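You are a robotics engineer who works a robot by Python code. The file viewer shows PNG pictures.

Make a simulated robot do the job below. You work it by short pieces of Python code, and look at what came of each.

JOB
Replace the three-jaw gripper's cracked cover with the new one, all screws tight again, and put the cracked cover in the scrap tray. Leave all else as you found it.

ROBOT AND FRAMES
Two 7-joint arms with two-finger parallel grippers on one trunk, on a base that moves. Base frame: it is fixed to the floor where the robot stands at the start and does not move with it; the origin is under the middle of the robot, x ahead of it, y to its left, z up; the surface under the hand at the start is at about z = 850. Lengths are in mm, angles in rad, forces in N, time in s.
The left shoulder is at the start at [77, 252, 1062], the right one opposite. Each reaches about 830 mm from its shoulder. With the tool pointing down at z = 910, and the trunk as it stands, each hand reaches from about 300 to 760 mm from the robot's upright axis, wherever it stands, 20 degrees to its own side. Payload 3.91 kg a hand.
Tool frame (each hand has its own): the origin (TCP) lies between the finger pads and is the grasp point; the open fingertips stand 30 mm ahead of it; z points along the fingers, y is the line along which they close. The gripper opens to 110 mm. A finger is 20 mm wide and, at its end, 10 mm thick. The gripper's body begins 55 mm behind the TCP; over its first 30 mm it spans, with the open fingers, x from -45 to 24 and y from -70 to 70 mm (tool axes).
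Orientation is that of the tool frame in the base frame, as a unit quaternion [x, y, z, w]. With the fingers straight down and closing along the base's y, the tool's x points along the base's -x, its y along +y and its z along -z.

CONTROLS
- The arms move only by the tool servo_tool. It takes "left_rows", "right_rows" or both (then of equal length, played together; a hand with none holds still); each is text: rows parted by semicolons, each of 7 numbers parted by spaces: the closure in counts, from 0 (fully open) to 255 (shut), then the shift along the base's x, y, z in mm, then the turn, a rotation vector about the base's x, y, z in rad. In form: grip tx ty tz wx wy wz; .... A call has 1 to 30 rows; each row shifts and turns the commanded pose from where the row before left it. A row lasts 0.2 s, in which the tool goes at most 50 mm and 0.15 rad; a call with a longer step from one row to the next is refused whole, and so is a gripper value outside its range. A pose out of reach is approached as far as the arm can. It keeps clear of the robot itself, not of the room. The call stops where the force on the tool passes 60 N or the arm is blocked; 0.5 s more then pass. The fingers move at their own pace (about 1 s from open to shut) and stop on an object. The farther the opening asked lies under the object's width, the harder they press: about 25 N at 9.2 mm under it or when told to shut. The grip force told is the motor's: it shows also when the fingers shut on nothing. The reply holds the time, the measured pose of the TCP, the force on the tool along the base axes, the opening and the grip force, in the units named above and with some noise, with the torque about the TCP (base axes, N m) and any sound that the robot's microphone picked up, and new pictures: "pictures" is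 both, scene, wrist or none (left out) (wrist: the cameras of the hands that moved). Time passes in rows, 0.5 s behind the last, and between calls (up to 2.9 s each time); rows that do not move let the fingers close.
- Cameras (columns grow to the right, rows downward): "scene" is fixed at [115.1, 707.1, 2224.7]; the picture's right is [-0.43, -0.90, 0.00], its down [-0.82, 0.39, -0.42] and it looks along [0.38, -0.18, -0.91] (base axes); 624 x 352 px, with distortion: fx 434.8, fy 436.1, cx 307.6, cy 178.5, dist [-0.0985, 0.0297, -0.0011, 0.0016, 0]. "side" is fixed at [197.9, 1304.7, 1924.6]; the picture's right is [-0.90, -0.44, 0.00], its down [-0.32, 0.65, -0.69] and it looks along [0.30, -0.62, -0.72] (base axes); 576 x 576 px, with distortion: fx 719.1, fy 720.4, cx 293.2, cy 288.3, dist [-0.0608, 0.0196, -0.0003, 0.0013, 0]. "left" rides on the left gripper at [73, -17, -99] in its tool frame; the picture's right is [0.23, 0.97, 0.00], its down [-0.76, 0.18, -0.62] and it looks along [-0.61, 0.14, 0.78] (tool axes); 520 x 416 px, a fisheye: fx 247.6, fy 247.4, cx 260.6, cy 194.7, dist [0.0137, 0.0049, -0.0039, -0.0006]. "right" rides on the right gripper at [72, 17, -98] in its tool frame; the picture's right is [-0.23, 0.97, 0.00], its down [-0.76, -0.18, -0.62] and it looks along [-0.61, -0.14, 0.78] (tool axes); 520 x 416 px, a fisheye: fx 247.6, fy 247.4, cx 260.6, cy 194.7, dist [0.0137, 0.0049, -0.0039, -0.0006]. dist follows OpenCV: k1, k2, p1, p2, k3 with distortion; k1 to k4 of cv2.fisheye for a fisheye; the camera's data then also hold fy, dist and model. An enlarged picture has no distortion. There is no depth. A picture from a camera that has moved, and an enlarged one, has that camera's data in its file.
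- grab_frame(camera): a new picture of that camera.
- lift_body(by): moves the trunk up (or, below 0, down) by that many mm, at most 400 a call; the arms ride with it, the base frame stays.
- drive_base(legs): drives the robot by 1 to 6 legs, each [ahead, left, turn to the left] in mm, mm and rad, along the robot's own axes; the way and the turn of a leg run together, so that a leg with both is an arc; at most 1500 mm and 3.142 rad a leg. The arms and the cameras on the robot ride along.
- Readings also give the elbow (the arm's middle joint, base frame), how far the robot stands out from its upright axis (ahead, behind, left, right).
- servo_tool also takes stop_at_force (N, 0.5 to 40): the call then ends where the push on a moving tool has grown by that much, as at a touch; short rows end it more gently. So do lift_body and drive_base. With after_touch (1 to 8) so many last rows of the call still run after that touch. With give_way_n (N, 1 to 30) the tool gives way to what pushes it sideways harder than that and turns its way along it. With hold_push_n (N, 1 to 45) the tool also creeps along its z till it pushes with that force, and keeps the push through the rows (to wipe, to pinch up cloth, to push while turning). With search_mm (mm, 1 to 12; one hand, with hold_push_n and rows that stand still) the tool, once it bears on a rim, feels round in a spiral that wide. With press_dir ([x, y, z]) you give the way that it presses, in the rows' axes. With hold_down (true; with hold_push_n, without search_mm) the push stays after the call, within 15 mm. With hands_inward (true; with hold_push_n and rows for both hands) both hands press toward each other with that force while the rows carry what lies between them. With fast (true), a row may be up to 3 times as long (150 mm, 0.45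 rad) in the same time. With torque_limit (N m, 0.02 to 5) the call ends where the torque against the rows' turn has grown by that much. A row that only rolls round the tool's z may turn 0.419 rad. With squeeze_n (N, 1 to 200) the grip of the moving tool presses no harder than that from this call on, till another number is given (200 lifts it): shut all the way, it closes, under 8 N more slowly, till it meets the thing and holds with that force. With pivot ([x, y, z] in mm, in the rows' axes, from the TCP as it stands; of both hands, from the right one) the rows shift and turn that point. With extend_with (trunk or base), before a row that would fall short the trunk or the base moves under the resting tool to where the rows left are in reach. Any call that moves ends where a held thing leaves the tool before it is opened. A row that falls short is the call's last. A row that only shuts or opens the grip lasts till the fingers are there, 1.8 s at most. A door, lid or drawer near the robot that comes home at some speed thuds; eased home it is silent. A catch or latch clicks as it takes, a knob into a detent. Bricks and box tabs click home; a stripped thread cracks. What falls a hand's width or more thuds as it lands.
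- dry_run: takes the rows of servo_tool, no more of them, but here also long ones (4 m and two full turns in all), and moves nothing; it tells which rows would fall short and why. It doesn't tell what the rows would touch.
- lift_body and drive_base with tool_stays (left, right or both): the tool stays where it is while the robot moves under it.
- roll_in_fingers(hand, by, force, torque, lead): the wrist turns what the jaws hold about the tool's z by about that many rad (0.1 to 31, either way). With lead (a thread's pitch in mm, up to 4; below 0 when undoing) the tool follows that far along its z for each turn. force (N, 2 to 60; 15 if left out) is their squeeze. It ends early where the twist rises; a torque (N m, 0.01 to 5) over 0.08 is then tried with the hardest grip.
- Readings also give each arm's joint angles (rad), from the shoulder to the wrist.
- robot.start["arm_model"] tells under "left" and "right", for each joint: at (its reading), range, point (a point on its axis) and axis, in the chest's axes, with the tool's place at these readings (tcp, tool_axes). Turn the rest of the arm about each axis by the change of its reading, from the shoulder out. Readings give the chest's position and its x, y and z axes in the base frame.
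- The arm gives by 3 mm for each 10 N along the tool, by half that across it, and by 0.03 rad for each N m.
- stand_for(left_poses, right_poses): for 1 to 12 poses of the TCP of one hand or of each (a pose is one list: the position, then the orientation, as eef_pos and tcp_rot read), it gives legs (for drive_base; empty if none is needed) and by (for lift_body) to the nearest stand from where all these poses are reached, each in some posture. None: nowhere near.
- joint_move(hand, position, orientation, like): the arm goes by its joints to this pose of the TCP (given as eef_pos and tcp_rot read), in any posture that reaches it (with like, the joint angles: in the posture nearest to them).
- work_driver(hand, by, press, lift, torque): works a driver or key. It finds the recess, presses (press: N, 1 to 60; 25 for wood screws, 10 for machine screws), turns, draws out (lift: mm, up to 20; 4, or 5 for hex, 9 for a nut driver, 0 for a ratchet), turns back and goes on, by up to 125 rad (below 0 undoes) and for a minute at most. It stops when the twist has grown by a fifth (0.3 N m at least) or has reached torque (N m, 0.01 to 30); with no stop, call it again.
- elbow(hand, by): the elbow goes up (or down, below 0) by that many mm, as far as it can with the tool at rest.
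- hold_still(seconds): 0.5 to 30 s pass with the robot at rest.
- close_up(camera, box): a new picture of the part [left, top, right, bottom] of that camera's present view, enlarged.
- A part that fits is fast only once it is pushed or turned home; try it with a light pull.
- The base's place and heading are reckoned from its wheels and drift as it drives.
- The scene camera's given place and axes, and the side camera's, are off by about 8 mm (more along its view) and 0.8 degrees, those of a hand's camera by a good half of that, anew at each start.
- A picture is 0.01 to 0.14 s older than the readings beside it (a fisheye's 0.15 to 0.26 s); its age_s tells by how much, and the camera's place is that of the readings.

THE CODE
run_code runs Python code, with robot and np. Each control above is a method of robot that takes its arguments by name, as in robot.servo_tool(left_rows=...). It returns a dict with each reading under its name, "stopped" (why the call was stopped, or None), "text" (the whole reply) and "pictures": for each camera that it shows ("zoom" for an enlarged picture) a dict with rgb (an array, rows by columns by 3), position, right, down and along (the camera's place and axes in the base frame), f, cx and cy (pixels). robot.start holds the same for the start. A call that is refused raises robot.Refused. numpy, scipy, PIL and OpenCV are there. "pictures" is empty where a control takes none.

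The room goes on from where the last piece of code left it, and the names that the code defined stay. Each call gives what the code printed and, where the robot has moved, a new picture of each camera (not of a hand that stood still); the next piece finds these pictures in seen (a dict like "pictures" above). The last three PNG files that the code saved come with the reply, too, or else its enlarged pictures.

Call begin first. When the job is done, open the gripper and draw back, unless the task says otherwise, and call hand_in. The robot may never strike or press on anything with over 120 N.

Request:
begin()

```text
The code runs in /workdir/runs/start0.
time_s: 0.0
left_eef_pos: [422.4, 263.5, 1001.9]
left_tcp_rot: [0.0, 1.0, 0.0, 0.0]
left_wrist_force: [-0.1, -0.3, 0.7]
left_ft_torque: [0.0, -0.01, 0.01]
left_finger_gap: 109.9
left_finger_force: 0.0
left_joint angles: [2.03, 0.951, -1.009, 2.107, 1.773, -2.011, 1.183]
left_elbow: [290.6, 506.7, 1055.1]
right_eef_pos: [471.1, -89.2, 1062.8]
right_tcp_rot: [0.0, 1.0, 0.0, 0.001]
right_wrist_force: [-0.5, -0.4, 0.5]
right_ft_torque: [0.02, 0.0, -0.04]
right_finger_gap: 110.0
right_finger_force: 0.0
right_joint angles: [2.267, 0.394, -1.157, 1.705, -1.37, 2.011, -1.761]
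right_elbow: [389.6, -353.4, 1112.1]
trunk travel left (down, up): [-325.0, 189.0]
robot x, y, heading: [0.2, -0.4, 0.002]
stands out: [516.0, 311.0, 584.0, 427.0]
chest position: [60.2, -0.0, 1072.6]
chest axes: [[0.8457, 0.0, -0.5337], [0.0, 1.0, 0.0], [0.5337, 0.0, 0.8457]]
at 0 s; pictures: scene, right, left, side
```

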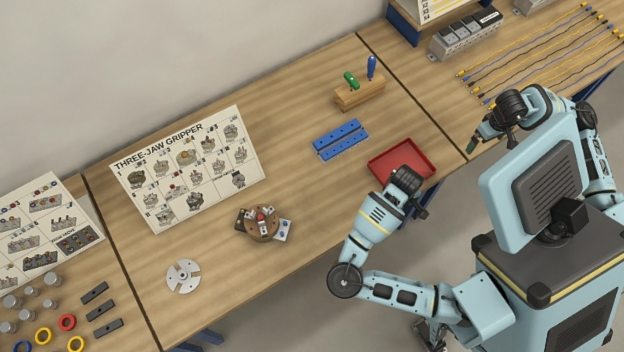

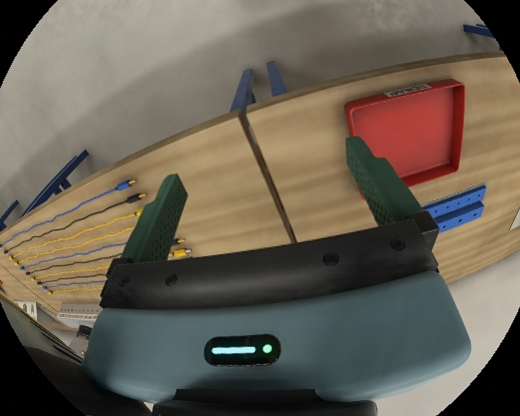

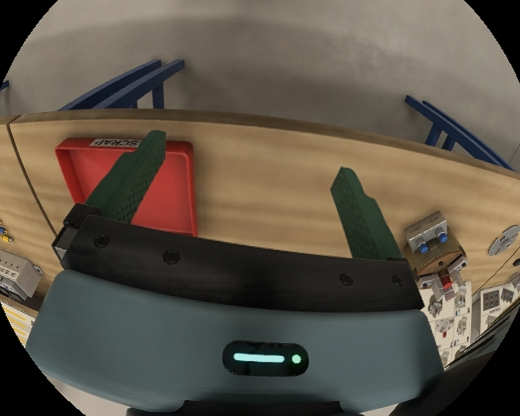

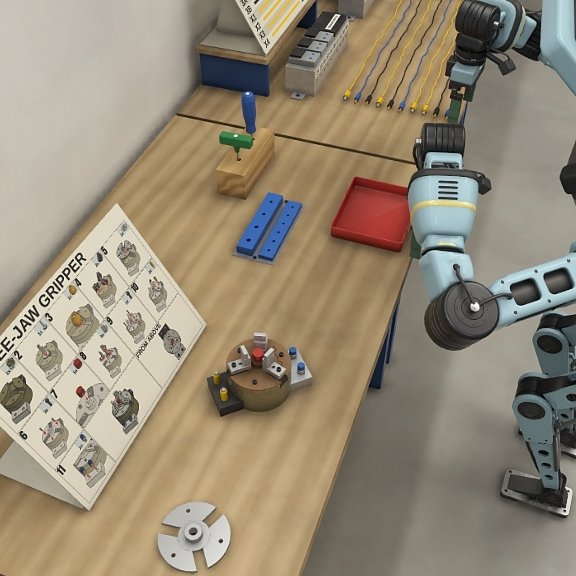

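```python
from PIL import Image
import cv2
def save(p,name):
    Image.fromarray(np.asarray(p['rgb'] if isinstance(p,dict) else p).astype(np.uint8)).save(name)
def cu(cam,box,name=None):
    r=robot.close_up(camera=cam,box=box)
    p=r['pictures']['zoom']
    if name: save(p,name)
    return p
z1=cu('side',[195,315,325,425],'a.png')
z2=cu('side',[0,200,210,515],'b.png')
z3=cu('scene',[100,95,275,240],'c.png')
print({k:v for k,v in z1.items() if k!='rgb'}, z1['rgb'].shape)
print(robot.start.keys())
print(robot.start['arm_model'])
print({c:{k:v for k,v in p.items() if k!='rgb'} for c,p in robot.start['pictures'].items()})
```

```text
{'position': array([ 197.9, 1304.7, 1924.6]), 'right': array([-0.8982, -0.4397,  0.    ]), 'down': array([-0.3187,  0.6511, -0.6888]), 'along': array([ 0.3028, -0.6186, -0.725 ]), 'f': 3174.4, 'cx': 435.3, 'cy': -73.4, 'age_s': 0.056} (576, 576, 3)
dict_keys(['stopped', 'text', 'time_s', 'left_eef_pos', 'left_tcp_rot', 'left_wrist_force', 'left_ft_torque', 'left_finger_gap', 'left_finger_force', 'left_joint angles', 'left_elbow', 'right_eef_pos', 'right_tcp_rot', 'right_wrist_force', 'right_ft_torque', 'right_finger_gap', 'right_finger_force', 'right_joint angles', 'right_elbow', 'trunk travel left (down, up)', 'robot x, y, heading', 'stands out', 'chest position', 'chest axes', 'pictures', 'arm_model'])
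{'left': {'at': [2.02929, 0.95103, -1.0081, 2.10591, 1.77325, -2.0101, 1.18333], 'range': [[-1.15192, 2.96706], [-0.40143, 2.56563], [-2.56563, 2.56563], [0.03491, 2.51327], [-2.86234, 2.86234], [-2.00713, 2.00713], [-3.00197, 3.00197]], 'point': [[20.0, 182.0, 0.0], [20.0, 252.0, 0.0], [72.0, 333.3, 25.7], [204.8, 508.1, 109.1], [230.2, 439.3, 181.0], [243.2, 264.3, 294.3], [272.6, 264.3, 247.8]], 'axis': [[0.0, -1.0, 0.0], [-0.4426, 0.0, 0.8967], [-0.5209, -0.814, -0.2571], [0.7637, -0.3099, -0.5663], [-0.0624, 0.8377, -0.5425], [-0.783, -0.3782, -0.4939], [-0.5336, 0.0003, 0.8457]], 'slides': [False, False, False, False, False, False, False], 'tcp': [344.6, 264.2, 133.6], 'tool_axes': [[-0.8457, -0.0004, -0.5336], [-0.0002, 1.0, -0.0005], [0.5336, -0.0003, -0.8457]]}, 'right': {'at': [2.26771, 0.39497, -1.15698, 1.70519, -1.36956, 2.00992, -1.76016], 'range': [[-1.15192, 2.96706], [-0.40143, 2.56563], [-2.56563, 2.56563], [0.03491, 2.51327], [-2.86234, 2.86234], [-2.00713, 2.00713], [-3.00197, 3.00197]], 'point': [[20.0, -182.0, 0.0], [20.0, -252.0, 0.0], [90.7, -290.4, 59.2], [255.9, -354.7, 213.2], [268.8, -275.3, 277.2], [251.5, -89.6, 371.3], [280.9, -89.6, 324.8]], 'axis': [[0.0, -1.0, 0.0], [0.6419, 0.0, -0.7668], [0.7078, -0.3847, 0.5925], [-0.7063, -0.3712, 0.6027], [-0.083, 0.889, 0.4503], [-0.83, 0.1884, -0.525], [0.5345, -0.0003, -0.8452]], 'slides': [False, False, False, False, False, False, False], 'tcp': [353.1, -89.7, 210.7], 'tool_axes': [[-0.8452, 0.0001, -0.5345], [0.0002, 1.0, -0.0002], [0.5345, -0.0003, -0.8452]]}}
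{'scene': {'position': array([ 115.1,  707.1, 2224.7]), 'right': array([-0.432 , -0.9019,  0.    ]), 'down': array([-0.8186,  0.392 , -0.4199]), 'along': array([ 0.3787, -0.1814, -0.9076]), 'f': 434.8, 'cx': 307.6, 'cy': 178.5, 'fy': 436.1, 'dist': array([-0.0985,  0.0297, -0.0011,  0.0016,  0.    ]), 'model': 'radial', 'age_s': 0.047}, 'right': {'position': array([ 399.4,  -73.1, 1161.8]), 'right': array([ 2.271e-01,  9.738e-01, -4.000e-04]), 'down': array([ 0.7612, -0.1773,  0.6239]), 'along': array([ 0.6076, -0.142 , -0.7815]), 'f': 247.6, 'cx': 260.6, 'cy': 194.7, 'fy': 247.4, 'dist': array([ 0.0137,  0.0049, -0.0039, -0.0006]), 'model': 'fisheye', 'age_s': 0.194}, 'left': {'position': array([ 349.6,  247.8, 1100.4]), 'right': array([-2.273e-01,  9.739e-01, -7.000e-04]), 'down': array([0.762 , 0.1782, 0.6226]), 'along': array([ 0.6065,  0.141 , -0.7825]), 'f': 247.6, 'cx': 260.6, 'cy': 194.7, 'fy': 247.4, 'dist': array([ 0.0137,  0.0049, -0.0039, -0.0006]), 'model': 'fisheye', 'age_s': 0.261}, 'side': {'position': array([ 197.9, 1304.7, 1924.6]), 'right': array([-0.8982, -0.4397,  0.    ]), 'down': array([-0.3187,  0.6511, -0.6888]), 'along': array([ 0.3028, -0.6186, -0.725 ]), 'f': 719.1, 'cx': 293.2, 'cy': 288.3, 'fy': 720.4, 'dist': array([-0.0608,  0.0196, -0.0003,  0.0013,  0.    ]), 'model': 'radial', 'age_s': 0.056}}
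at 0 s; pictures: a.png, b.png, c.png
```

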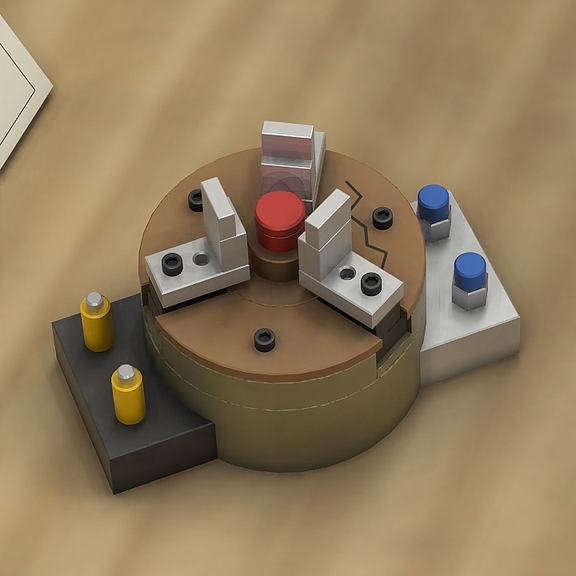

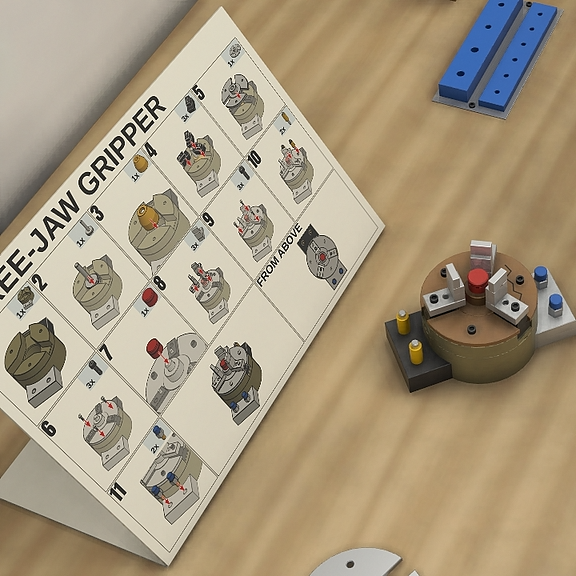

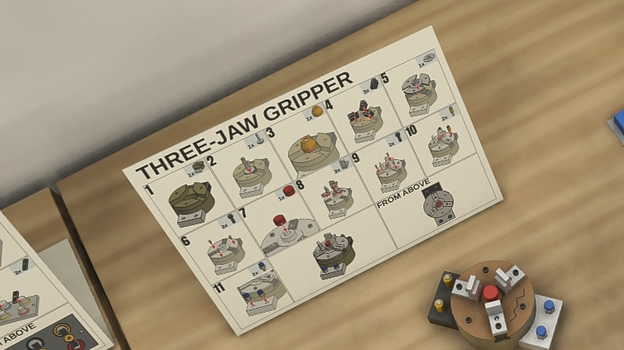

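```python
def multi(cam,boxes,name,cols=2):
    ims=[np.asarray(cu(cam,b)['rgb']) for b in boxes]
    h=max(i.shape[0] for i in ims); w=max(i.shape[1] for i in ims)
    rows=(len(ims)+cols-1)//cols
    out=np.zeros((h*rows,w*cols,3),np.uint8)
    for k,i in enumerate(ims):
        out[(k//cols)*h:(k//cols)*h+i.shape[0],(k%cols)*w:(k%cols)*w+i.shape[1]]=i
    save(out,name)
multi('side',[[145,485,245,576],[205,85,300,205],[225,180,315,270],[50,340,146,436]],'a.png')
multi('scene',[[110,150,190,195],[150,180,230,225],[160,130,240,175],[190,105,270,150],[200,150,280,195],[225,198,305,250]],'b.png')
multi('side',[[0,340,96,436],[20,410,116,506],[50,260,146,356],[100,220,196,316]],'c.png')
```

```text
at 0 s; pictures: a.png, b.png, c.png
```

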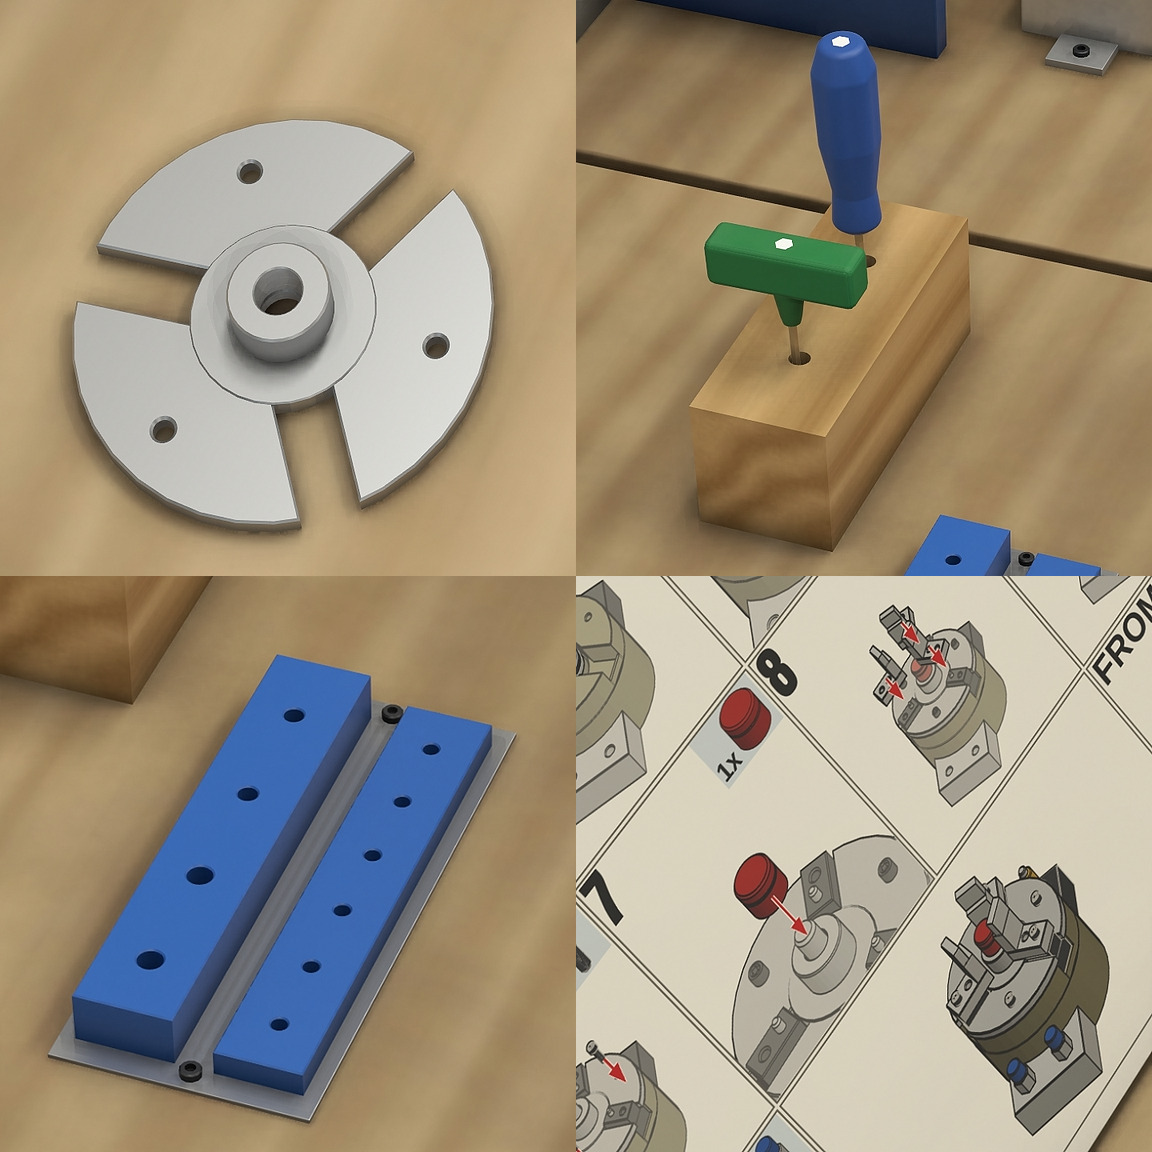

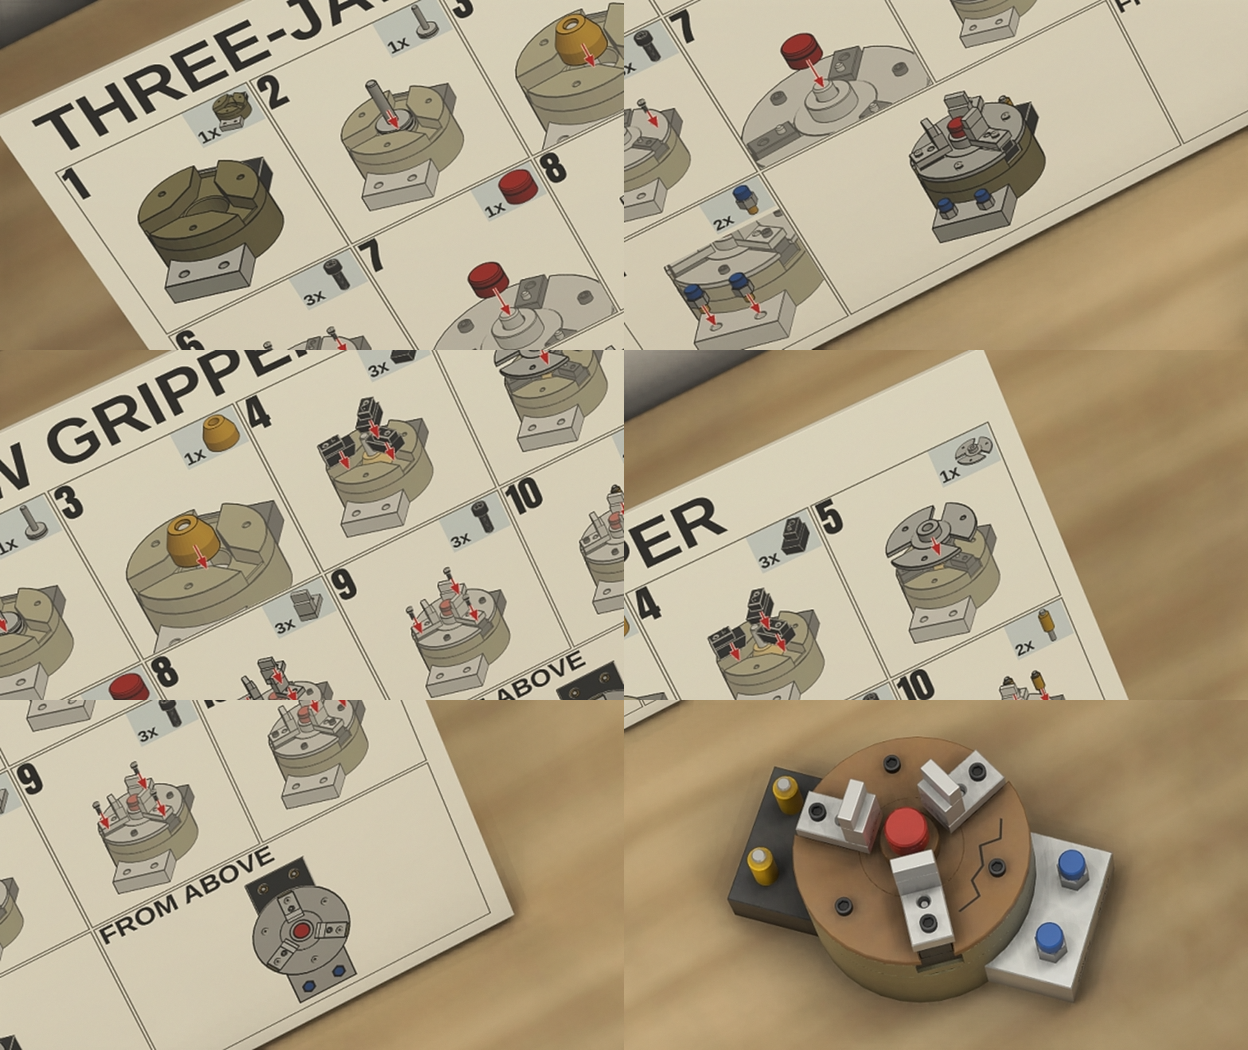

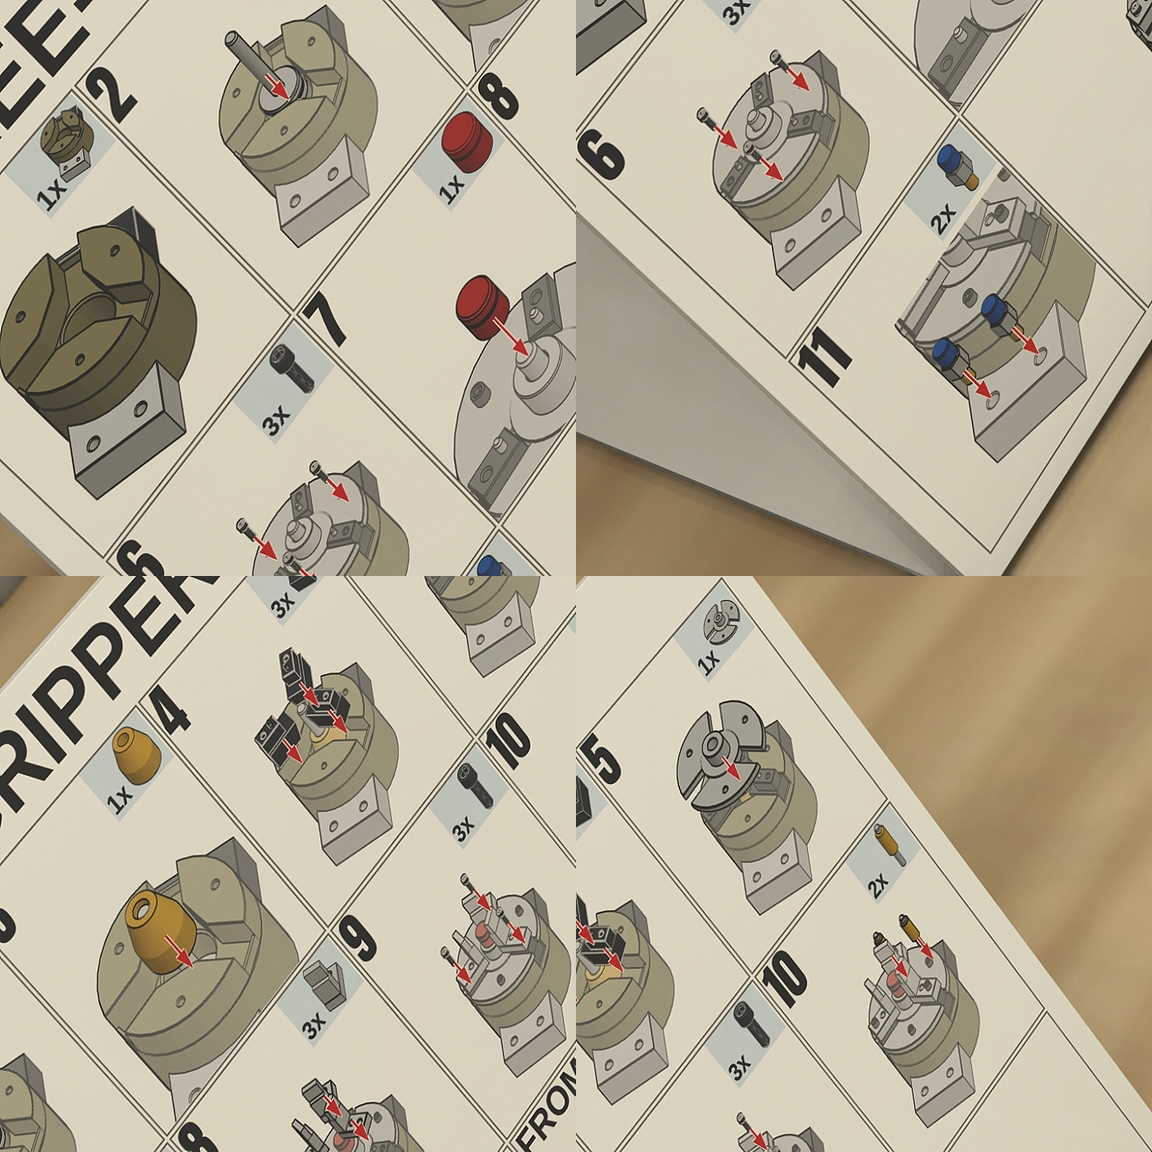

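```python
from scipy.spatial.transform import Rotation as Rot
from scipy.optimize import least_squares
np.set_printoptions(precision=2,suppress=True,linewidth=160)
def camR(p): return np.array([p['right'],p['down'],p['along']],float)
def ray(p,uv):
    K=np.array([[p['f'],0,p['cx']],[0,p.get('fy',p['f']),p['cy']],[0,0,1.]])
    pt=np.array(uv,float).reshape(1,1,2)
    m=p.get('model')
    if m=='fisheye': n=cv2.fisheye.undistortPoints(pt,K,np.array(p['dist'],float)).ravel()
    elif m: n=cv2.undistortPoints(pt,K,np.array(p['dist'],float)).ravel()
    else: n=np.array([(uv[0]-p['cx'])/p['f'],(uv[1]-p['cy'])/p.get('fy',p['f'])])
    d=camR(p).T@np.array([n[0],n[1],1.]); return np.array(p['position'],float),d/np.linalg.norm(d)
def proj(p,X):
    X=np.atleast_2d(np.array(X,float)); c=(X-p['position'])@camR(p).T
    m=p.get('model'); f=p['f']; fy=p.get('fy',f)
    if m=='fisheye':
        r=np.hypot(c[:,0],c[:,1]); th=np.arctan2(r,c[:,2]); k=p['dist']
        td=th*(1+k[0]*th**2+k[1]*th**4+k[2]*th**6+k[3]*th**8); s=td/np.maximum(r,1e-9)
        x,y=c[:,0]*s,c[:,1]*s
    else:
        x,y=c[:,0]/c[:,2],c[:,1]/c[:,2]
        if m:
            k1,k2,p1,p2,k3=p['dist']; r2=x*x+y*y; s=1+k1*r2+k2*r2**2+k3*r2**3
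            x,y=x*s+2*p1*x*y+p2*(r2+2*x*x), y*s+p1*(r2+2*y*y)+2*p2*x*y
    return np.stack([f*x+p['cx'],fy*y+p['cy']],1).squeeze()
def onz(p,uv,z):
    o,d=ray(p,uv); return o+d*(z-o[2])/d[2]
def tri(obs):
    A=np.zeros((3,3));b=np.zeros(3);rs=[ray(p,uv) for p,uv in obs]
    for o,d in rs:
        M=np.eye(3)-np.outer(d,d);A+=M;b+=M@o
    X=np.linalg.solve(A,b)
    return X,[round(float(np.linalg.norm(np.cross(X-o,d))),2) for o,d in rs]
S=robot.start['pictures']
for n,a,b in [('cap',(260.5,216.5),(258,355)),('newcover',(183.5,275),(193,532)),('blue top',(372.5,57),(249,92.5)),('T top',(351.5,79),(239,138)),('tray c',(402,166),(372,215)),('rack',(340,139),(268,228))]:
    print(n,tri([(S['scene'],a),(S['side'],b)]))
for n,a in [('table edge',(160,351)),('e2',(467,161)),('poster1',(155,234)),('poster2',(266,179))]:
    print(n,onz(S['scene'],a,850))
print(robot.start['text'])
```

```text
cap (array([591.9 , 640.62, 949.01]), [1.48, 1.48])
newcover (array([550.74, 935.24, 864.18]), [1.05, 1.05])
blue top (array([ 905.8 ,   84.62, 1073.56]), [1.56, 1.56])
T top (array([ 893.86,  163.44, 1007.67]), [4.38, 4.38])
tray c (array([582.88, 115.15, 862.31]), [0.86, 0.86])
rack (array([769.91, 264.13, 869.13]), [0.92, 0.92])
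table edge [ 365.41 1081.34  850.  ]
e2 [ 503.52 -113.54  850.  ]
poster1 [725.09 979.88 850.  ]
poster2 [749.61 563.98 850.  ]
time_s: 0.0
left_eef_pos: [422.4, 263.5, 1001.9]
left_tcp_rot: [0.0, 1.0, 0.0, 0.0]
left_wrist_force: [-0.1, -0.3, 0.7]
left_ft_torque: [0.0, -0.01, 0.01]
left_finger_gap: 109.9
left_finger_force: 0.0
left_joint angles: [2.03, 0.951, -1.009, 2.107, 1.773, -2.011, 1.183]
left_elbow: [290.6, 506.7, 1055.1]
right_eef_pos: [471.1, -89.2, 1062.8]
right_tcp_rot: [0.0, 1.0, 0.0, 0.001]
right_wrist_force: [-0.5, -0.4, 0.5]
right_ft_torque: [0.02, 0.0, -0.04]
right_finger_gap: 110.0
right_finger_force: 0.0
right_joint angles: [2.267, 0.394, -1.157, 1.705, -1.37, 2.011, -1.761]
right_elbow: [389.6, -353.4, 1112.1]
trunk travel left (down, up): [-325.0, 189.0]
robot x, y, heading: [0.2, -0.4, 0.002]
stands out: [516.0, 311.0, 584.0, 427.0]
chest position: [60.2, -0.0, 1072.6]
chest axes: [[0.8457, 0.0, -0.5337], [0.0, 1.0, 0.0], [0.5337, 0.0, 0.8457]]
at 0 s; pictures: none, as the robot has not moved
```

```python
import time
R0=Rot.from_quat([0,1,0,0])
def down(yaw): return Rot.from_rotvec([0,0,yaw])*R0
def P(x,y,z,yaw=0): return [x,y,z]+list(down(yaw).as_quat())
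L=[P(592,641,950),P(592,641,1050),P(551,935,900),P(770,264,910),P(770,264,1000)]
Rr=[P(592,641,1020),P(592,641,1120),P(894,163,1000),P(894,163,1120),P(906,85,1050),P(906,85,1180)]
for a,b in [(L,Rr),(L[:3],Rr),(L,None),(None,Rr)]:
    try:
        kw={}
        if a: kw['left_poses']=a
        if b: kw['right_poses']=b
        r=robot.stand_for(**kw); print(r if not isinstance(r,dict) else r.get('text'))
    except Exception as e: print('E',e)
for uv in [(160,351),(250,300),(330,248),(467,161)]: print(onz(S['scene'],uv,850))
for uv in [(300,576),(411,270)]: print(onz(S['side'],uv,850))
for uv in [(500,512),(562,520),(505,470)]: print('foot',onz(S['side'],uv,10))
```

```text
legs: None
by: None
legs: [[300.0, 375.0, 0.0], [0.0, 0.0, 0.524]]
by: 100.0
legs: [[300.0, 225.0, 0.0]]
by: 0.0
legs: [[300.0, 375.0, 0.0], [0.0, 0.0, 0.524]]
by: 100.0
[ 365.41 1081.34  850.  ]
[391.22 773.93 850.  ]
[433.17 473.98 850.  ]
[ 503.52 -113.54  850.  ]
[375.67 918.78 850.  ]
[446.42 230.45 850.  ]
foot [ 80.23 202.05  10.  ]
foot [-86.45 149.83  10.  ]
foot [102.56  63.72  10.  ]
at 0 s; pictures: scene, side
```

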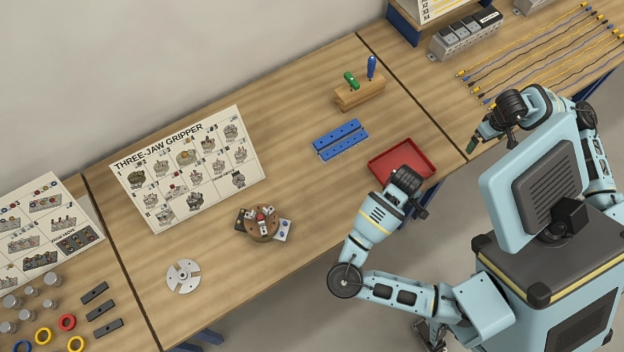

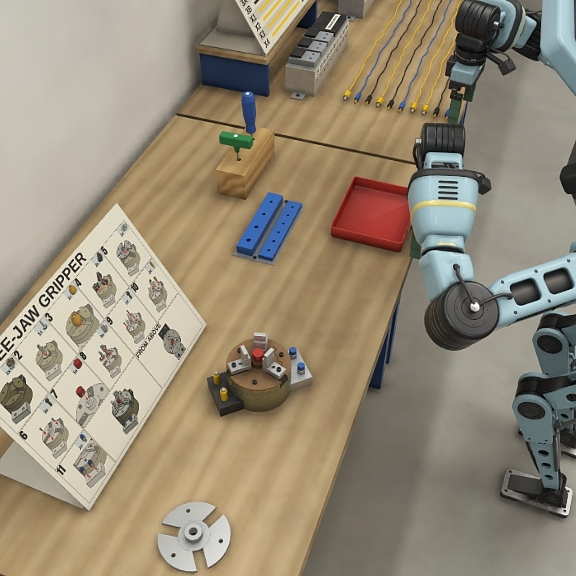

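```python
st=robot.start
def upd(r):
    global st
    st=r; return r
r=upd(robot.lift_body(by=150)); print(r['text'])
AM=robot.start['arm_model']
def fk_chest(h,q):
    m=AM[h]; Rm=np.eye(3); t=np.zeros(3); pts=[];axs=[]
    for i in range(7):
        a=np.array(m['axis'][i]); a=a/np.linalg.norm(a); p=np.array(m['point'][i])
        pts.append(Rm@p+t); axs.append(Rm@a)
        Ri=Rot.from_rotvec(a*(q[i]-m['at'][i])).as_matrix()
        t=Rm@(p-Ri@p)+t; Rm=Rm@Ri
    return Rm@np.array(m['tcp'])+t, Rm@np.array(m['tool_axes']).T, np.array(pts), np.array(axs)
def chest(r=None):
    r=r or st
    return np.array(r['chest position']),np.array(r['chest axes']).T
def fk(h,q,ch=None):
    cp,cR=ch or chest()
    p,Rm,pts,axs=fk_chest(h,q)
    return cR@p+cp,cR@Rm,pts@cR.T+cp,axs@cR.T
for h in ['left','right']:
    print(fk(h,st[h+'_joint angles'])[:2], st[h+'_eef_pos'])
```

```text
time_s: 2.5
left_eef_pos: [422.5, 264.8, 1150.3]
left_tcp_rot: [0.0, 1.0, -0.001, -0.001]
left_wrist_force: [-0.3, -0.7, 0.1]
left_ft_torque: [0.04, -0.01, -0.01]
left_finger_gap: 109.9
left_finger_force: 0.1
left_joint angles: [1.738, 0.888, -1.038, 1.958, 1.676, -2.005, 1.073]
left_elbow: [264.1, 494.5, 1210.6]
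right_eef_pos: [473.7, -89.0, 1210.9]
right_tcp_rot: [0.0, 1.0, 0.001, 0.001]
right_wrist_force: [0.6, 0.5, 0.9]
right_ft_torque: [0.03, 0.03, 0.01]
right_finger_gap: 110.0
right_finger_force: 0.1
right_joint angles: [1.979, 0.36, -1.187, 1.548, -1.457, 1.995, -1.906]
right_elbow: [351.1, -343.8, 1271.1]
trunk travel left (down, up): [-475.0, 39.0]
robot x, y, heading: [0.3, -0.4, 0.002]
stands out: [519.0, 280.0, 571.0, 418.0]
chest position: [16.5, -0.2, 1226.2]
chest axes: [[0.9595, 0.0, -0.2818], [0.0, 1.0, 0.0], [0.2818, 0.0, 0.9595]]
(array([ 424.17,  263.83, 1150.88]), array([[-1.,  0., -0.],
       [ 0.,  1., -0.],
       [ 0., -0., -1.]])) [422.5, 264.8, 1150.3]
(array([ 473.35,  -90.13, 1211.34]), array([[-1.,  0.,  0.],
       [ 0.,  1.,  0.],
       [-0.,  0., -1.]])) [473.7, -89.0, 1210.9]
at 2 s; pictures: scene, right, left, side
```

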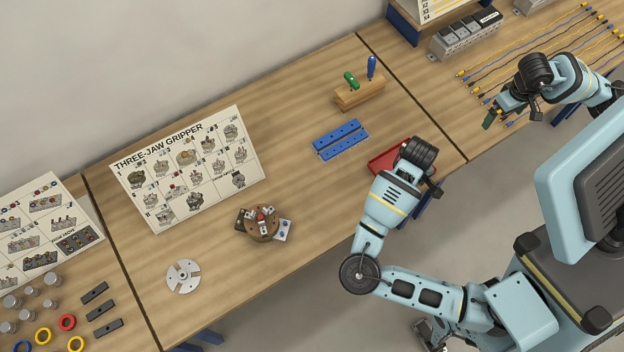

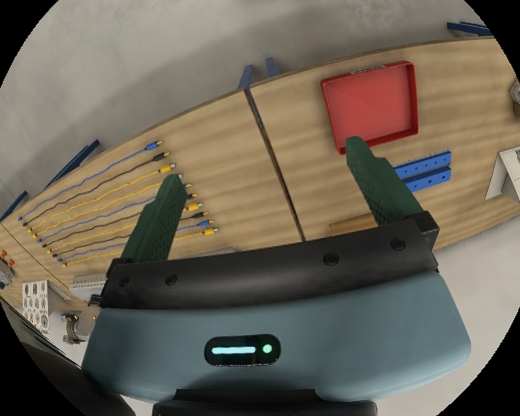

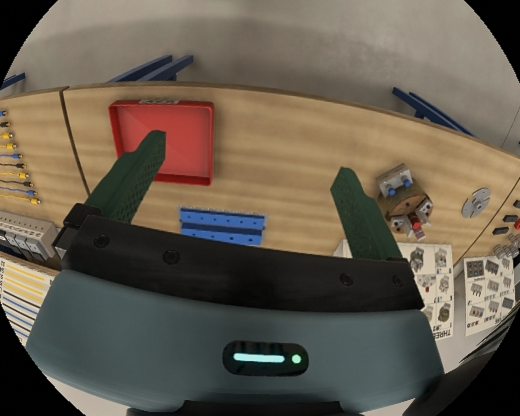

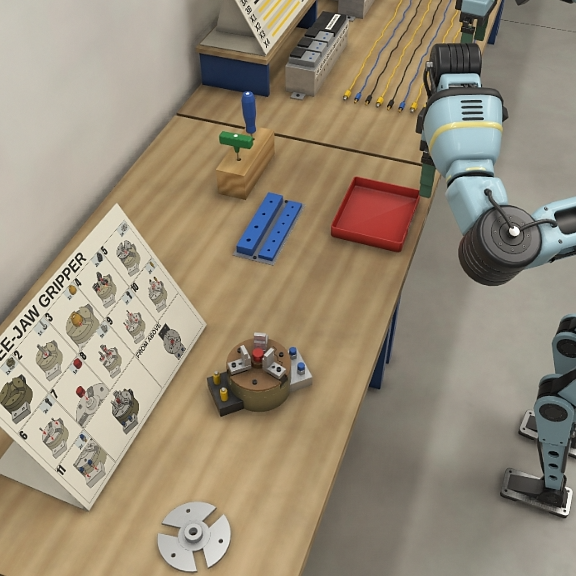

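```python
def ik(h,pos,Rm,ch,q0=None,w=0.0):
    lo,hi=np.array(AM[h]['range']).T
    q0=np.clip(np.array(q0 if q0 is not None else AM[h]['at']),lo+1e-3,hi-1e-3)
    def f(q):
        p,R_,_,_=fk(h,q,ch)
        return np.r_[(p-pos)/100,Rot.from_matrix(R_@Rm.T).as_rotvec(),1e-3*(q-q0)]
    s=least_squares(f,q0,bounds=(lo,hi),max_nfev=60)
    e=f(s.x); return s.x,np.linalg.norm(e[:3])*100,np.linalg.norm(e[3:6])
CH={150:(np.array([16.5,0,1226.2]),np.array([[0.9595,0,-0.2818],[0,1,0],[0.2818,0,0.9595]]).T),0:chest(robot.start)}
def chat(b,l):
    Rz=Rot.from_rotvec([0,0,b[2]]).as_matrix(); cp,cR=CH[l]
    return Rz@cp+[b[0],b[1],0],Rz@cR
T={'right':[(592,641,950),(592,680,1060),(592,641,1120),(894,163,1010),(894,163,1130),(906,85,1050),(750,190,900),(740,340,900),(583,115,900),(600,480,880)],'left':[(551,935,890),(592,641,950),(592,641,1050)]}
for b in [(240,470,0.115),(200,470,0.115),(240,430,0.115)]:
  for l in (0,150):
    out=[]
    for h in T:
        for p in T[h]:
            q,e,er=ik(h,np.array(p),down(0.115).as_matrix(),chat(b,l))
            out.append('%d/%.2f'%(e+100*er,abs(q[5])))
    print(b,l,out)
multi('side',[[215,85,275,145],[210,120,270,180]],'a.png')
multi('scene',[[325,45,400,115]],'b.png',1)
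```

```text
(240, 470, 0.115) 0 ['0/1.66', '0/1.76', '0/1.80', '0/1.91', '0/2.01', '2/1.90', '0/1.74', '0/1.78', '0/1.64', '0/1.78', '0/1.61', '0/1.87', '0/1.98']
(240, 470, 0.115) 150 ['0/1.50', '0/1.64', '0/1.68', '0/1.58', '0/1.79', '7/1.56', '0/1.26', '0/1.35', '0/1.23', '0/1.49', '0/1.25', '0/1.66', '0/1.79']
(200, 470, 0.115) 0 ['0/1.67', '0/1.76', '0/1.74', '0/1.86', '11/1.94', '19/1.77', '0/1.75', '0/1.77', '0/1.64', '0/1.77', '0/1.66', '0/1.85', '0/1.98']
(200, 470, 0.115) 150 ['0/1.52', '0/1.65', '0/1.70', '4/1.51', '8/1.69', '24/1.46', '0/1.36', '0/1.41', '0/1.25', '0/1.46', '0/1.29', '0/1.61', '0/1.77']
(240, 430, 0.115) 0 ['0/1.64', '0/1.67', '0/1.77', '0/1.91', '0/2.01', '0/1.93', '0/1.80', '0/1.78', '3/1.65', '0/1.76', '0/1.57', '0/1.91', '0/2.01']
(240, 430, 0.115) 150 ['0/1.50', '0/1.63', '0/1.69', '0/1.58', '0/1.79', '0/1.65', '0/1.30', '0/1.39', '0/1.27', '0/1.48', '0/1.23', '0/1.64', '0/1.78']
at 2 s; pictures: a.png, b.png
```

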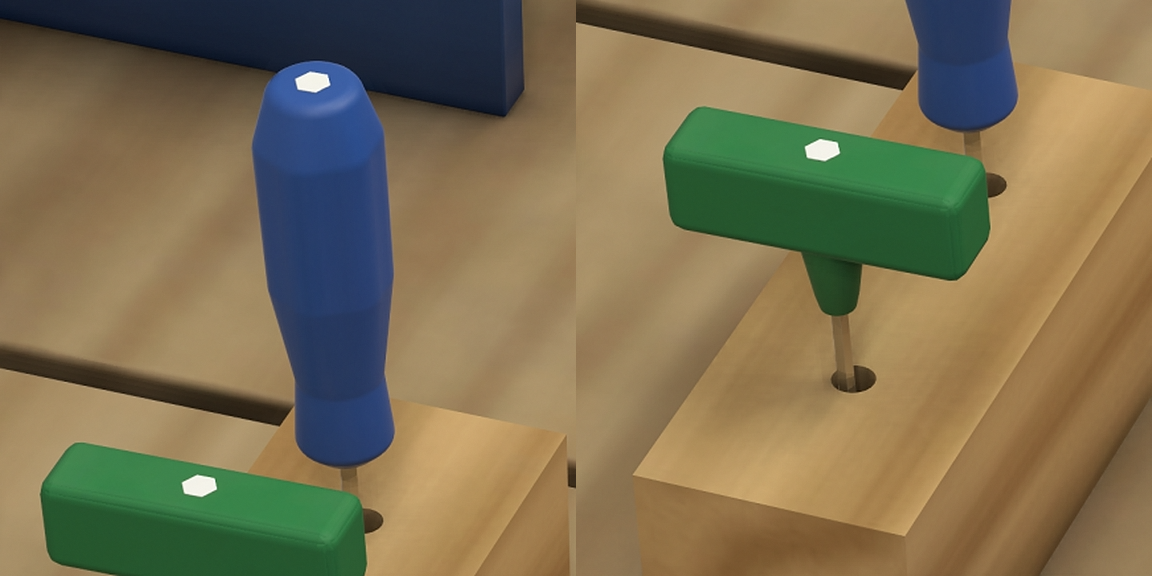

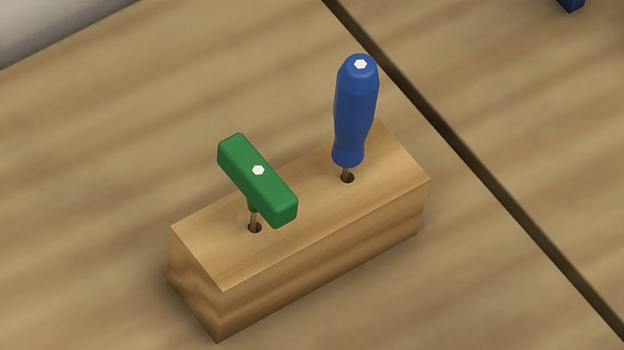

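```python
REF={}
REF['side_asm']=cu('side',[205,325,315,425]); REF['scene_asm']=cu('scene',[215,195,310,250])
REF['side_tool']=cu('side',[200,85,296,205]); REF['scene_tool']=cu('scene',[310,50,420,115])
REF['side_rack']=cu('side',[220,178,316,274]); REF['scene_rack']=cu('scene',[290,110,390,168])
REF['side_new']=cu('side',[145,480,241,576]); REF['scene_new']=cu('scene',[135,248,235,304])
REF['side_tray']=cu('side',[325,165,425,265])
r=upd(robot.drive_base(legs=[[60,440,0],[0,0,0.115]])); print(r['text'])
save(REF['side_asm'],'a.png')
```

```text
time_s: 7.7
left_eef_pos: [453.2, 749.8, 1152.1]
left_tcp_rot: [-0.058, 0.998, -0.001, 0.001]
left_wrist_force: [0.5, -0.3, 0.0]
left_ft_torque: [0.0, -0.02, -0.03]
left_finger_gap: 109.9
left_finger_force: 0.1
left_joint angles: [1.742, 0.888, -1.038, 1.958, 1.676, -2.005, 1.075]
left_elbow: [267.3, 963.0, 1209.4]
right_eef_pos: [541.7, 403.8, 1211.8]
right_tcp_rot: [-0.057, 0.998, 0.002, 0.0]
right_wrist_force: [-0.1, 0.0, 0.5]
right_ft_torque: [0.01, 0.0, -0.05]
right_finger_gap: 110.0
right_finger_force: 0.0
right_joint angles: [1.981, 0.358, -1.185, 1.546, -1.454, 1.998, -1.904]
right_elbow: [451.8, 139.9, 1270.6]
trunk travel left (down, up): [-474.0, 40.0]
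robot x, y, heading: [64.9, 438.4, 0.119]
stands out: [518.0, 280.0, 572.0, 417.0]
chest position: [78.7, 439.6, 1225.5]
chest axes: [[0.9532, 0.1111, -0.281], [-0.1159, 0.9933, -0.0003], [0.2791, 0.0329, 0.9597]]
at 8 s; pictures: scene, right, left, side, a.png
```

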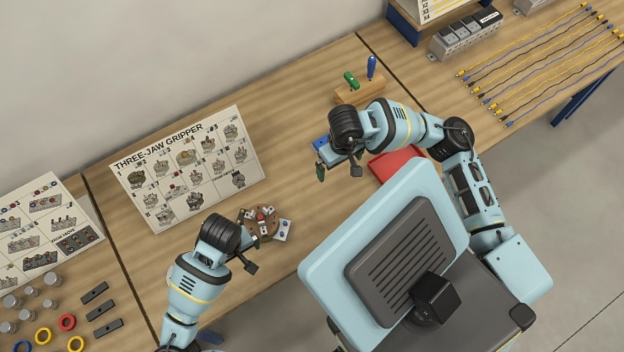

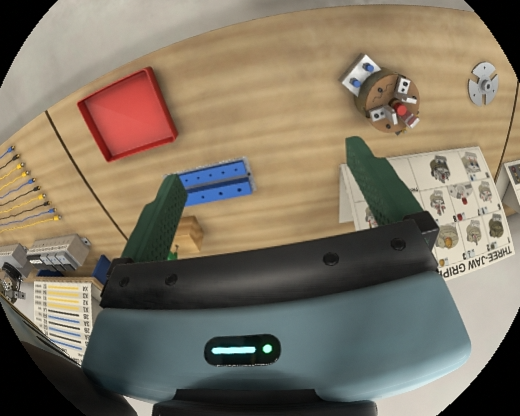

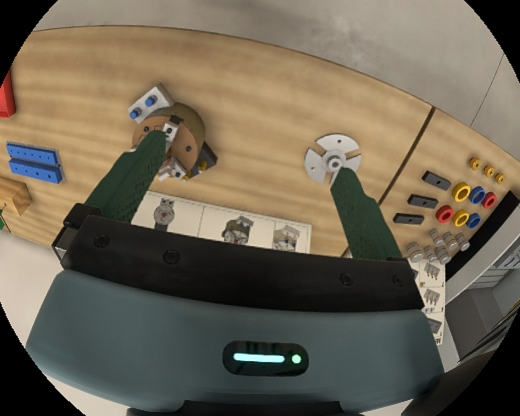

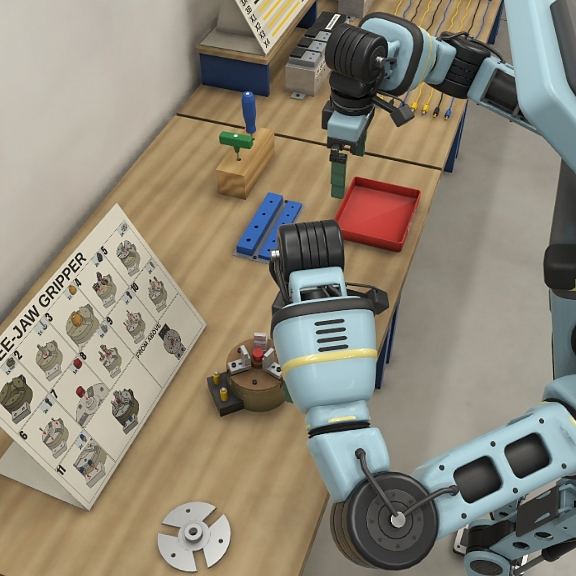

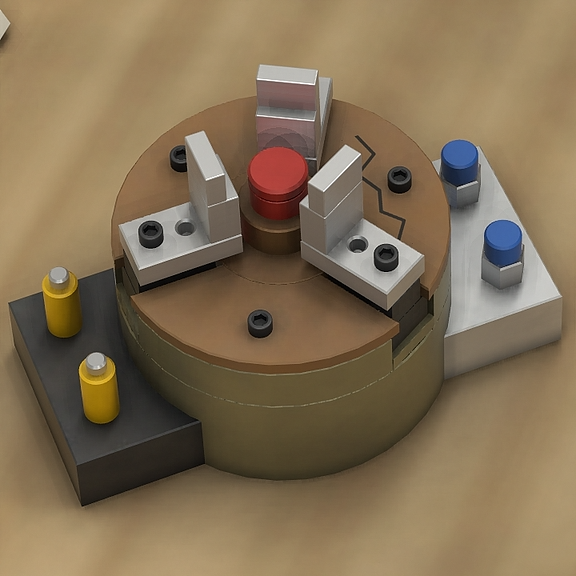

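```python
r=upd(robot.drive_base(legs=[[175,-15,0]])); print(r['text'])
```

```text
time_s: 9.8
left_eef_pos: [628.9, 754.1, 1151.9]
left_tcp_rot: [-0.057, 0.998, -0.001, 0.001]
left_wrist_force: [0.2, -0.5, 0.5]
left_ft_torque: [0.01, -0.01, 0.01]
left_finger_gap: 109.9
left_finger_force: 0.2
left_joint angles: [1.742, 0.888, -1.038, 1.958, 1.676, -2.005, 1.075]
left_elbow: [445.6, 965.1, 1207.3]
right_eef_pos: [716.3, 408.8, 1212.7]
right_tcp_rot: [-0.057, 0.998, 0.002, 0.001]
right_wrist_force: [0.3, -0.3, -0.5]
right_ft_torque: [-0.04, 0.01, 0.01]
right_finger_gap: 110.0
right_finger_force: 0.0
right_joint angles: [1.981, 0.358, -1.185, 1.546, -1.454, 1.998, -1.904]
right_elbow: [628.0, 145.6, 1269.5]
trunk travel left (down, up): [-474.0, 40.0]
robot x, y, heading: [239.1, 444.7, 0.12]
stands out: [517.0, 280.0, 571.0, 417.0]
chest position: [252.9, 445.7, 1225.5]
chest axes: [[0.9536, 0.1096, -0.2803], [-0.1142, 0.9935, -0.0001], [0.2785, 0.0321, 0.9599]]
at 10 s; pictures: scene, right, left, side
```

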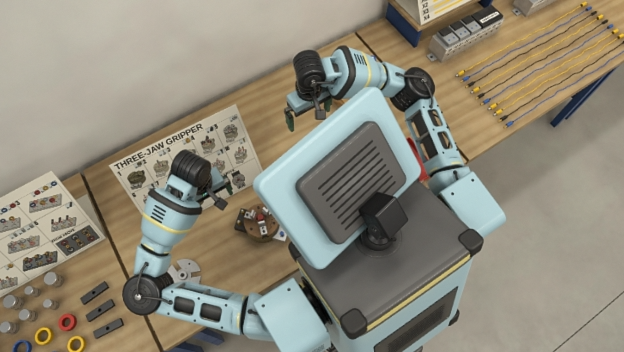

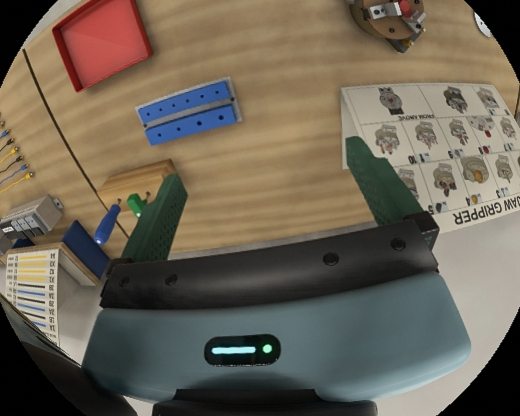

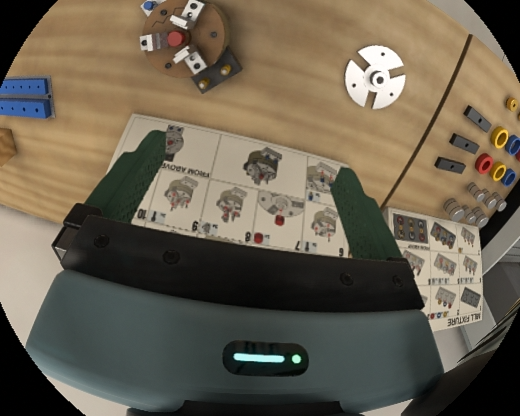

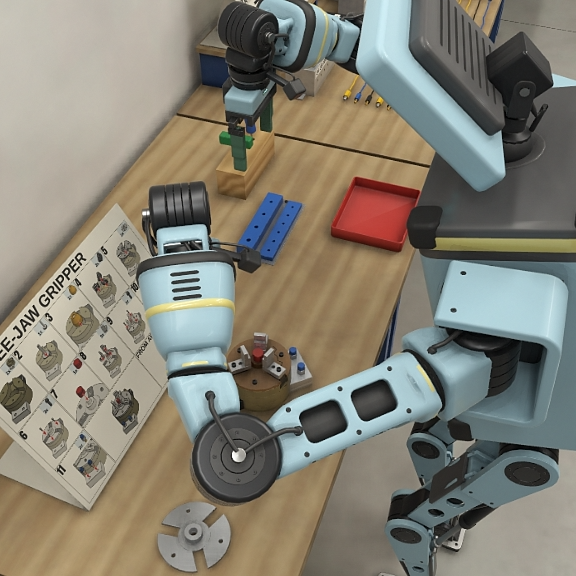

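```python
G={'left':0,'right':0}
def pose(h,r=None):
    r=r or st
    return np.array(r[h+'_eef_pos'],float),Rot.from_quat(r[h+'_tcp_rot'])
def fmt(rows): return ';'.join('%d %.3f %.3f %.3f %.5f %.5f %.5f'%tuple(x) for x in rows)
def brief(h,r=None):
    r=r or st; p,R_=pose(h,r); rv=(R_*R0.inv()).as_rotvec(); z=R_.apply([0,0,1]); y=R_.apply([0,1,0])
    print(h,'t',r['time_s'],'p',p,'yaw %.3f'%np.arctan2(-y[0],y[1]),'z %.3f %.3f'%(z[0],z[1]),'F',r[h+'_wrist_force'],'T',r[h+'_ft_torque'],'gap',r[h+'_finger_gap'],r[h+'_finger_force'],'stop',r['stopped'])
    for l in r['text'].split('\n'):
        if not any(l.startswith(k) for k in ['time_s','left_','right_','trunk travel','robot x','stands out','chest ']): print('   >',l)
def servo(h,rows,**kw):
    r=upd(robot.servo_tool(**{h+'_rows':fmt(rows)},**kw)); G[h]=int(rows[-1][0]); return r
def mkrows(h,d,w,g=None,step=35,wstep=0.12,still=1):
    g=G[h] if g is None else g
    d=np.array(d,float);w=np.array(w,float)
    n=max(1,int(np.ceil(max(np.linalg.norm(d)/step,np.linalg.norm(w)/wstep))))
    return [[g,*(d/n),*(w/n)]]*n+[[g,0,0,0,0,0,0]]*still
def rel(h,d=(0,0,0),w=(0,0,0),g=None,step=35,wstep=0.12,still=1,q=False,**kw):
    rows=mkrows(h,d,w,g,step,wstep,still)
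    while rows:
        r=servo(h,rows[:30],**kw); rows=rows[30:]
        if r['stopped']: break
    if not q or r['stopped']: brief(h)
    return r
def yawof(R_):
    y=R_.apply([0,1,0]); return np.arctan2(-y[0],y[1])
def goto(h,p=None,R_=None,g=None,**kw):
    p0,Rc=pose(h)
    d=np.zeros(3) if p is None else np.array(p,float)-p0
    if R_ is None: w=np.zeros(3)
    else:
        if not isinstance(R_,Rot): R_=down(R_)
        w=(R_*Rc.inv()).as_rotvec()
    return rel(h,d,w,g,**kw)
def dry(h,p,R_):
    p0,Rc=pose(h)
    if not isinstance(R_,Rot): R_=down(R_)
    r=robot.dry_run(**{h+'_rows':fmt([[G[h],*(np.array(p)-p0),*(R_*Rc.inv()).as_rotvec()]])})
    print(r['text'] if isinstance(r,dict) else r)
dry('left',[430,1080,1120],0.9)
dry('right',[590,630,1080],0.12)
```

```text
every row is in reach
every row is in reach
at 10 s; pictures: scene, side
```

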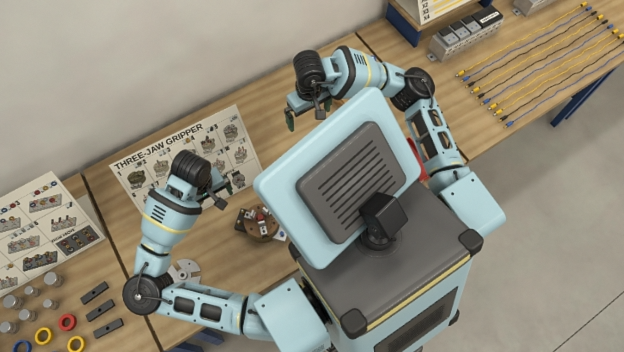

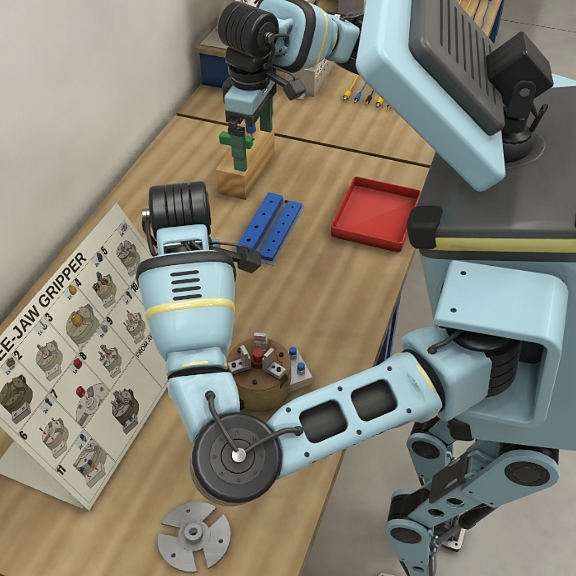

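```python
goto('left',[400,1100,1130],0.9)
goto('right',[590,630,1080],0.12)
print(st['text'])
```

```text
left t 12.8 p [ 398.4 1100.1 1128.9] yaw 0.898 z -0.003 0.001 F [0.5, -0.3, 0.2] T [0.02, -0.01, 0.0] gap 109.9 0.0 stop None
   > left joints allow a turn about the tool's z of: [3.665, -2.269]
right t 15.1 p [ 589.4  630.3 1081.1] yaw 0.124 z -0.002 -0.000 F [0.1, -0.5, 0.5] T [0.01, -0.01, 0.0] gap 110.0 0.0 stop None
   > right joints allow a turn about the tool's z of: [4.189, -1.396]
time_s: 15.1
left_eef_pos: [400.7, 1099.1, 1129.5]
left_tcp_rot: [-0.433, 0.902, 0.001, -0.001]
left_wrist_force: [-0.1, -0.2, 0.9]
left_ft_torque: [0.02, -0.03, -0.01]
left_finger_gap: 109.9
left_finger_force: 0.1
left_joint angles: [1.616, 1.958, -1.126, 1.81, 1.712, -1.768, 0.667]
left_elbow: [115.5, 1005.2, 1255.7]
right_eef_pos: [589.4, 630.3, 1081.1]
right_tcp_rot: [-0.062, 0.998, 0.0, -0.001]
right_wrist_force: [0.1, -0.5, 0.5]
right_ft_torque: [0.01, -0.01, 0.0]
right_finger_gap: 110.0
right_finger_force: 0.0
right_joint angles: [1.998, -0.183, -1.564, 1.426, -1.428, 1.574, -1.538]
right_elbow: [605.8, 321.0, 1264.3]
right joints allow a turn about the tool's z of: [4.189, -1.396]
trunk travel left (down, up): [-474.0, 40.0]
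robot x, y, heading: [239.3, 444.6, 0.12]
stands out: [432.0, 280.0, 691.0, 317.0]
chest position: [254.1, 444.9, 1226.0]
chest axes: [[0.9534, 0.1096, -0.2811], [-0.1141, 0.9935, 0.0004], [0.2793, 0.0317, 0.9597]]
at 15 s; pictures: scene, right, left, side
```

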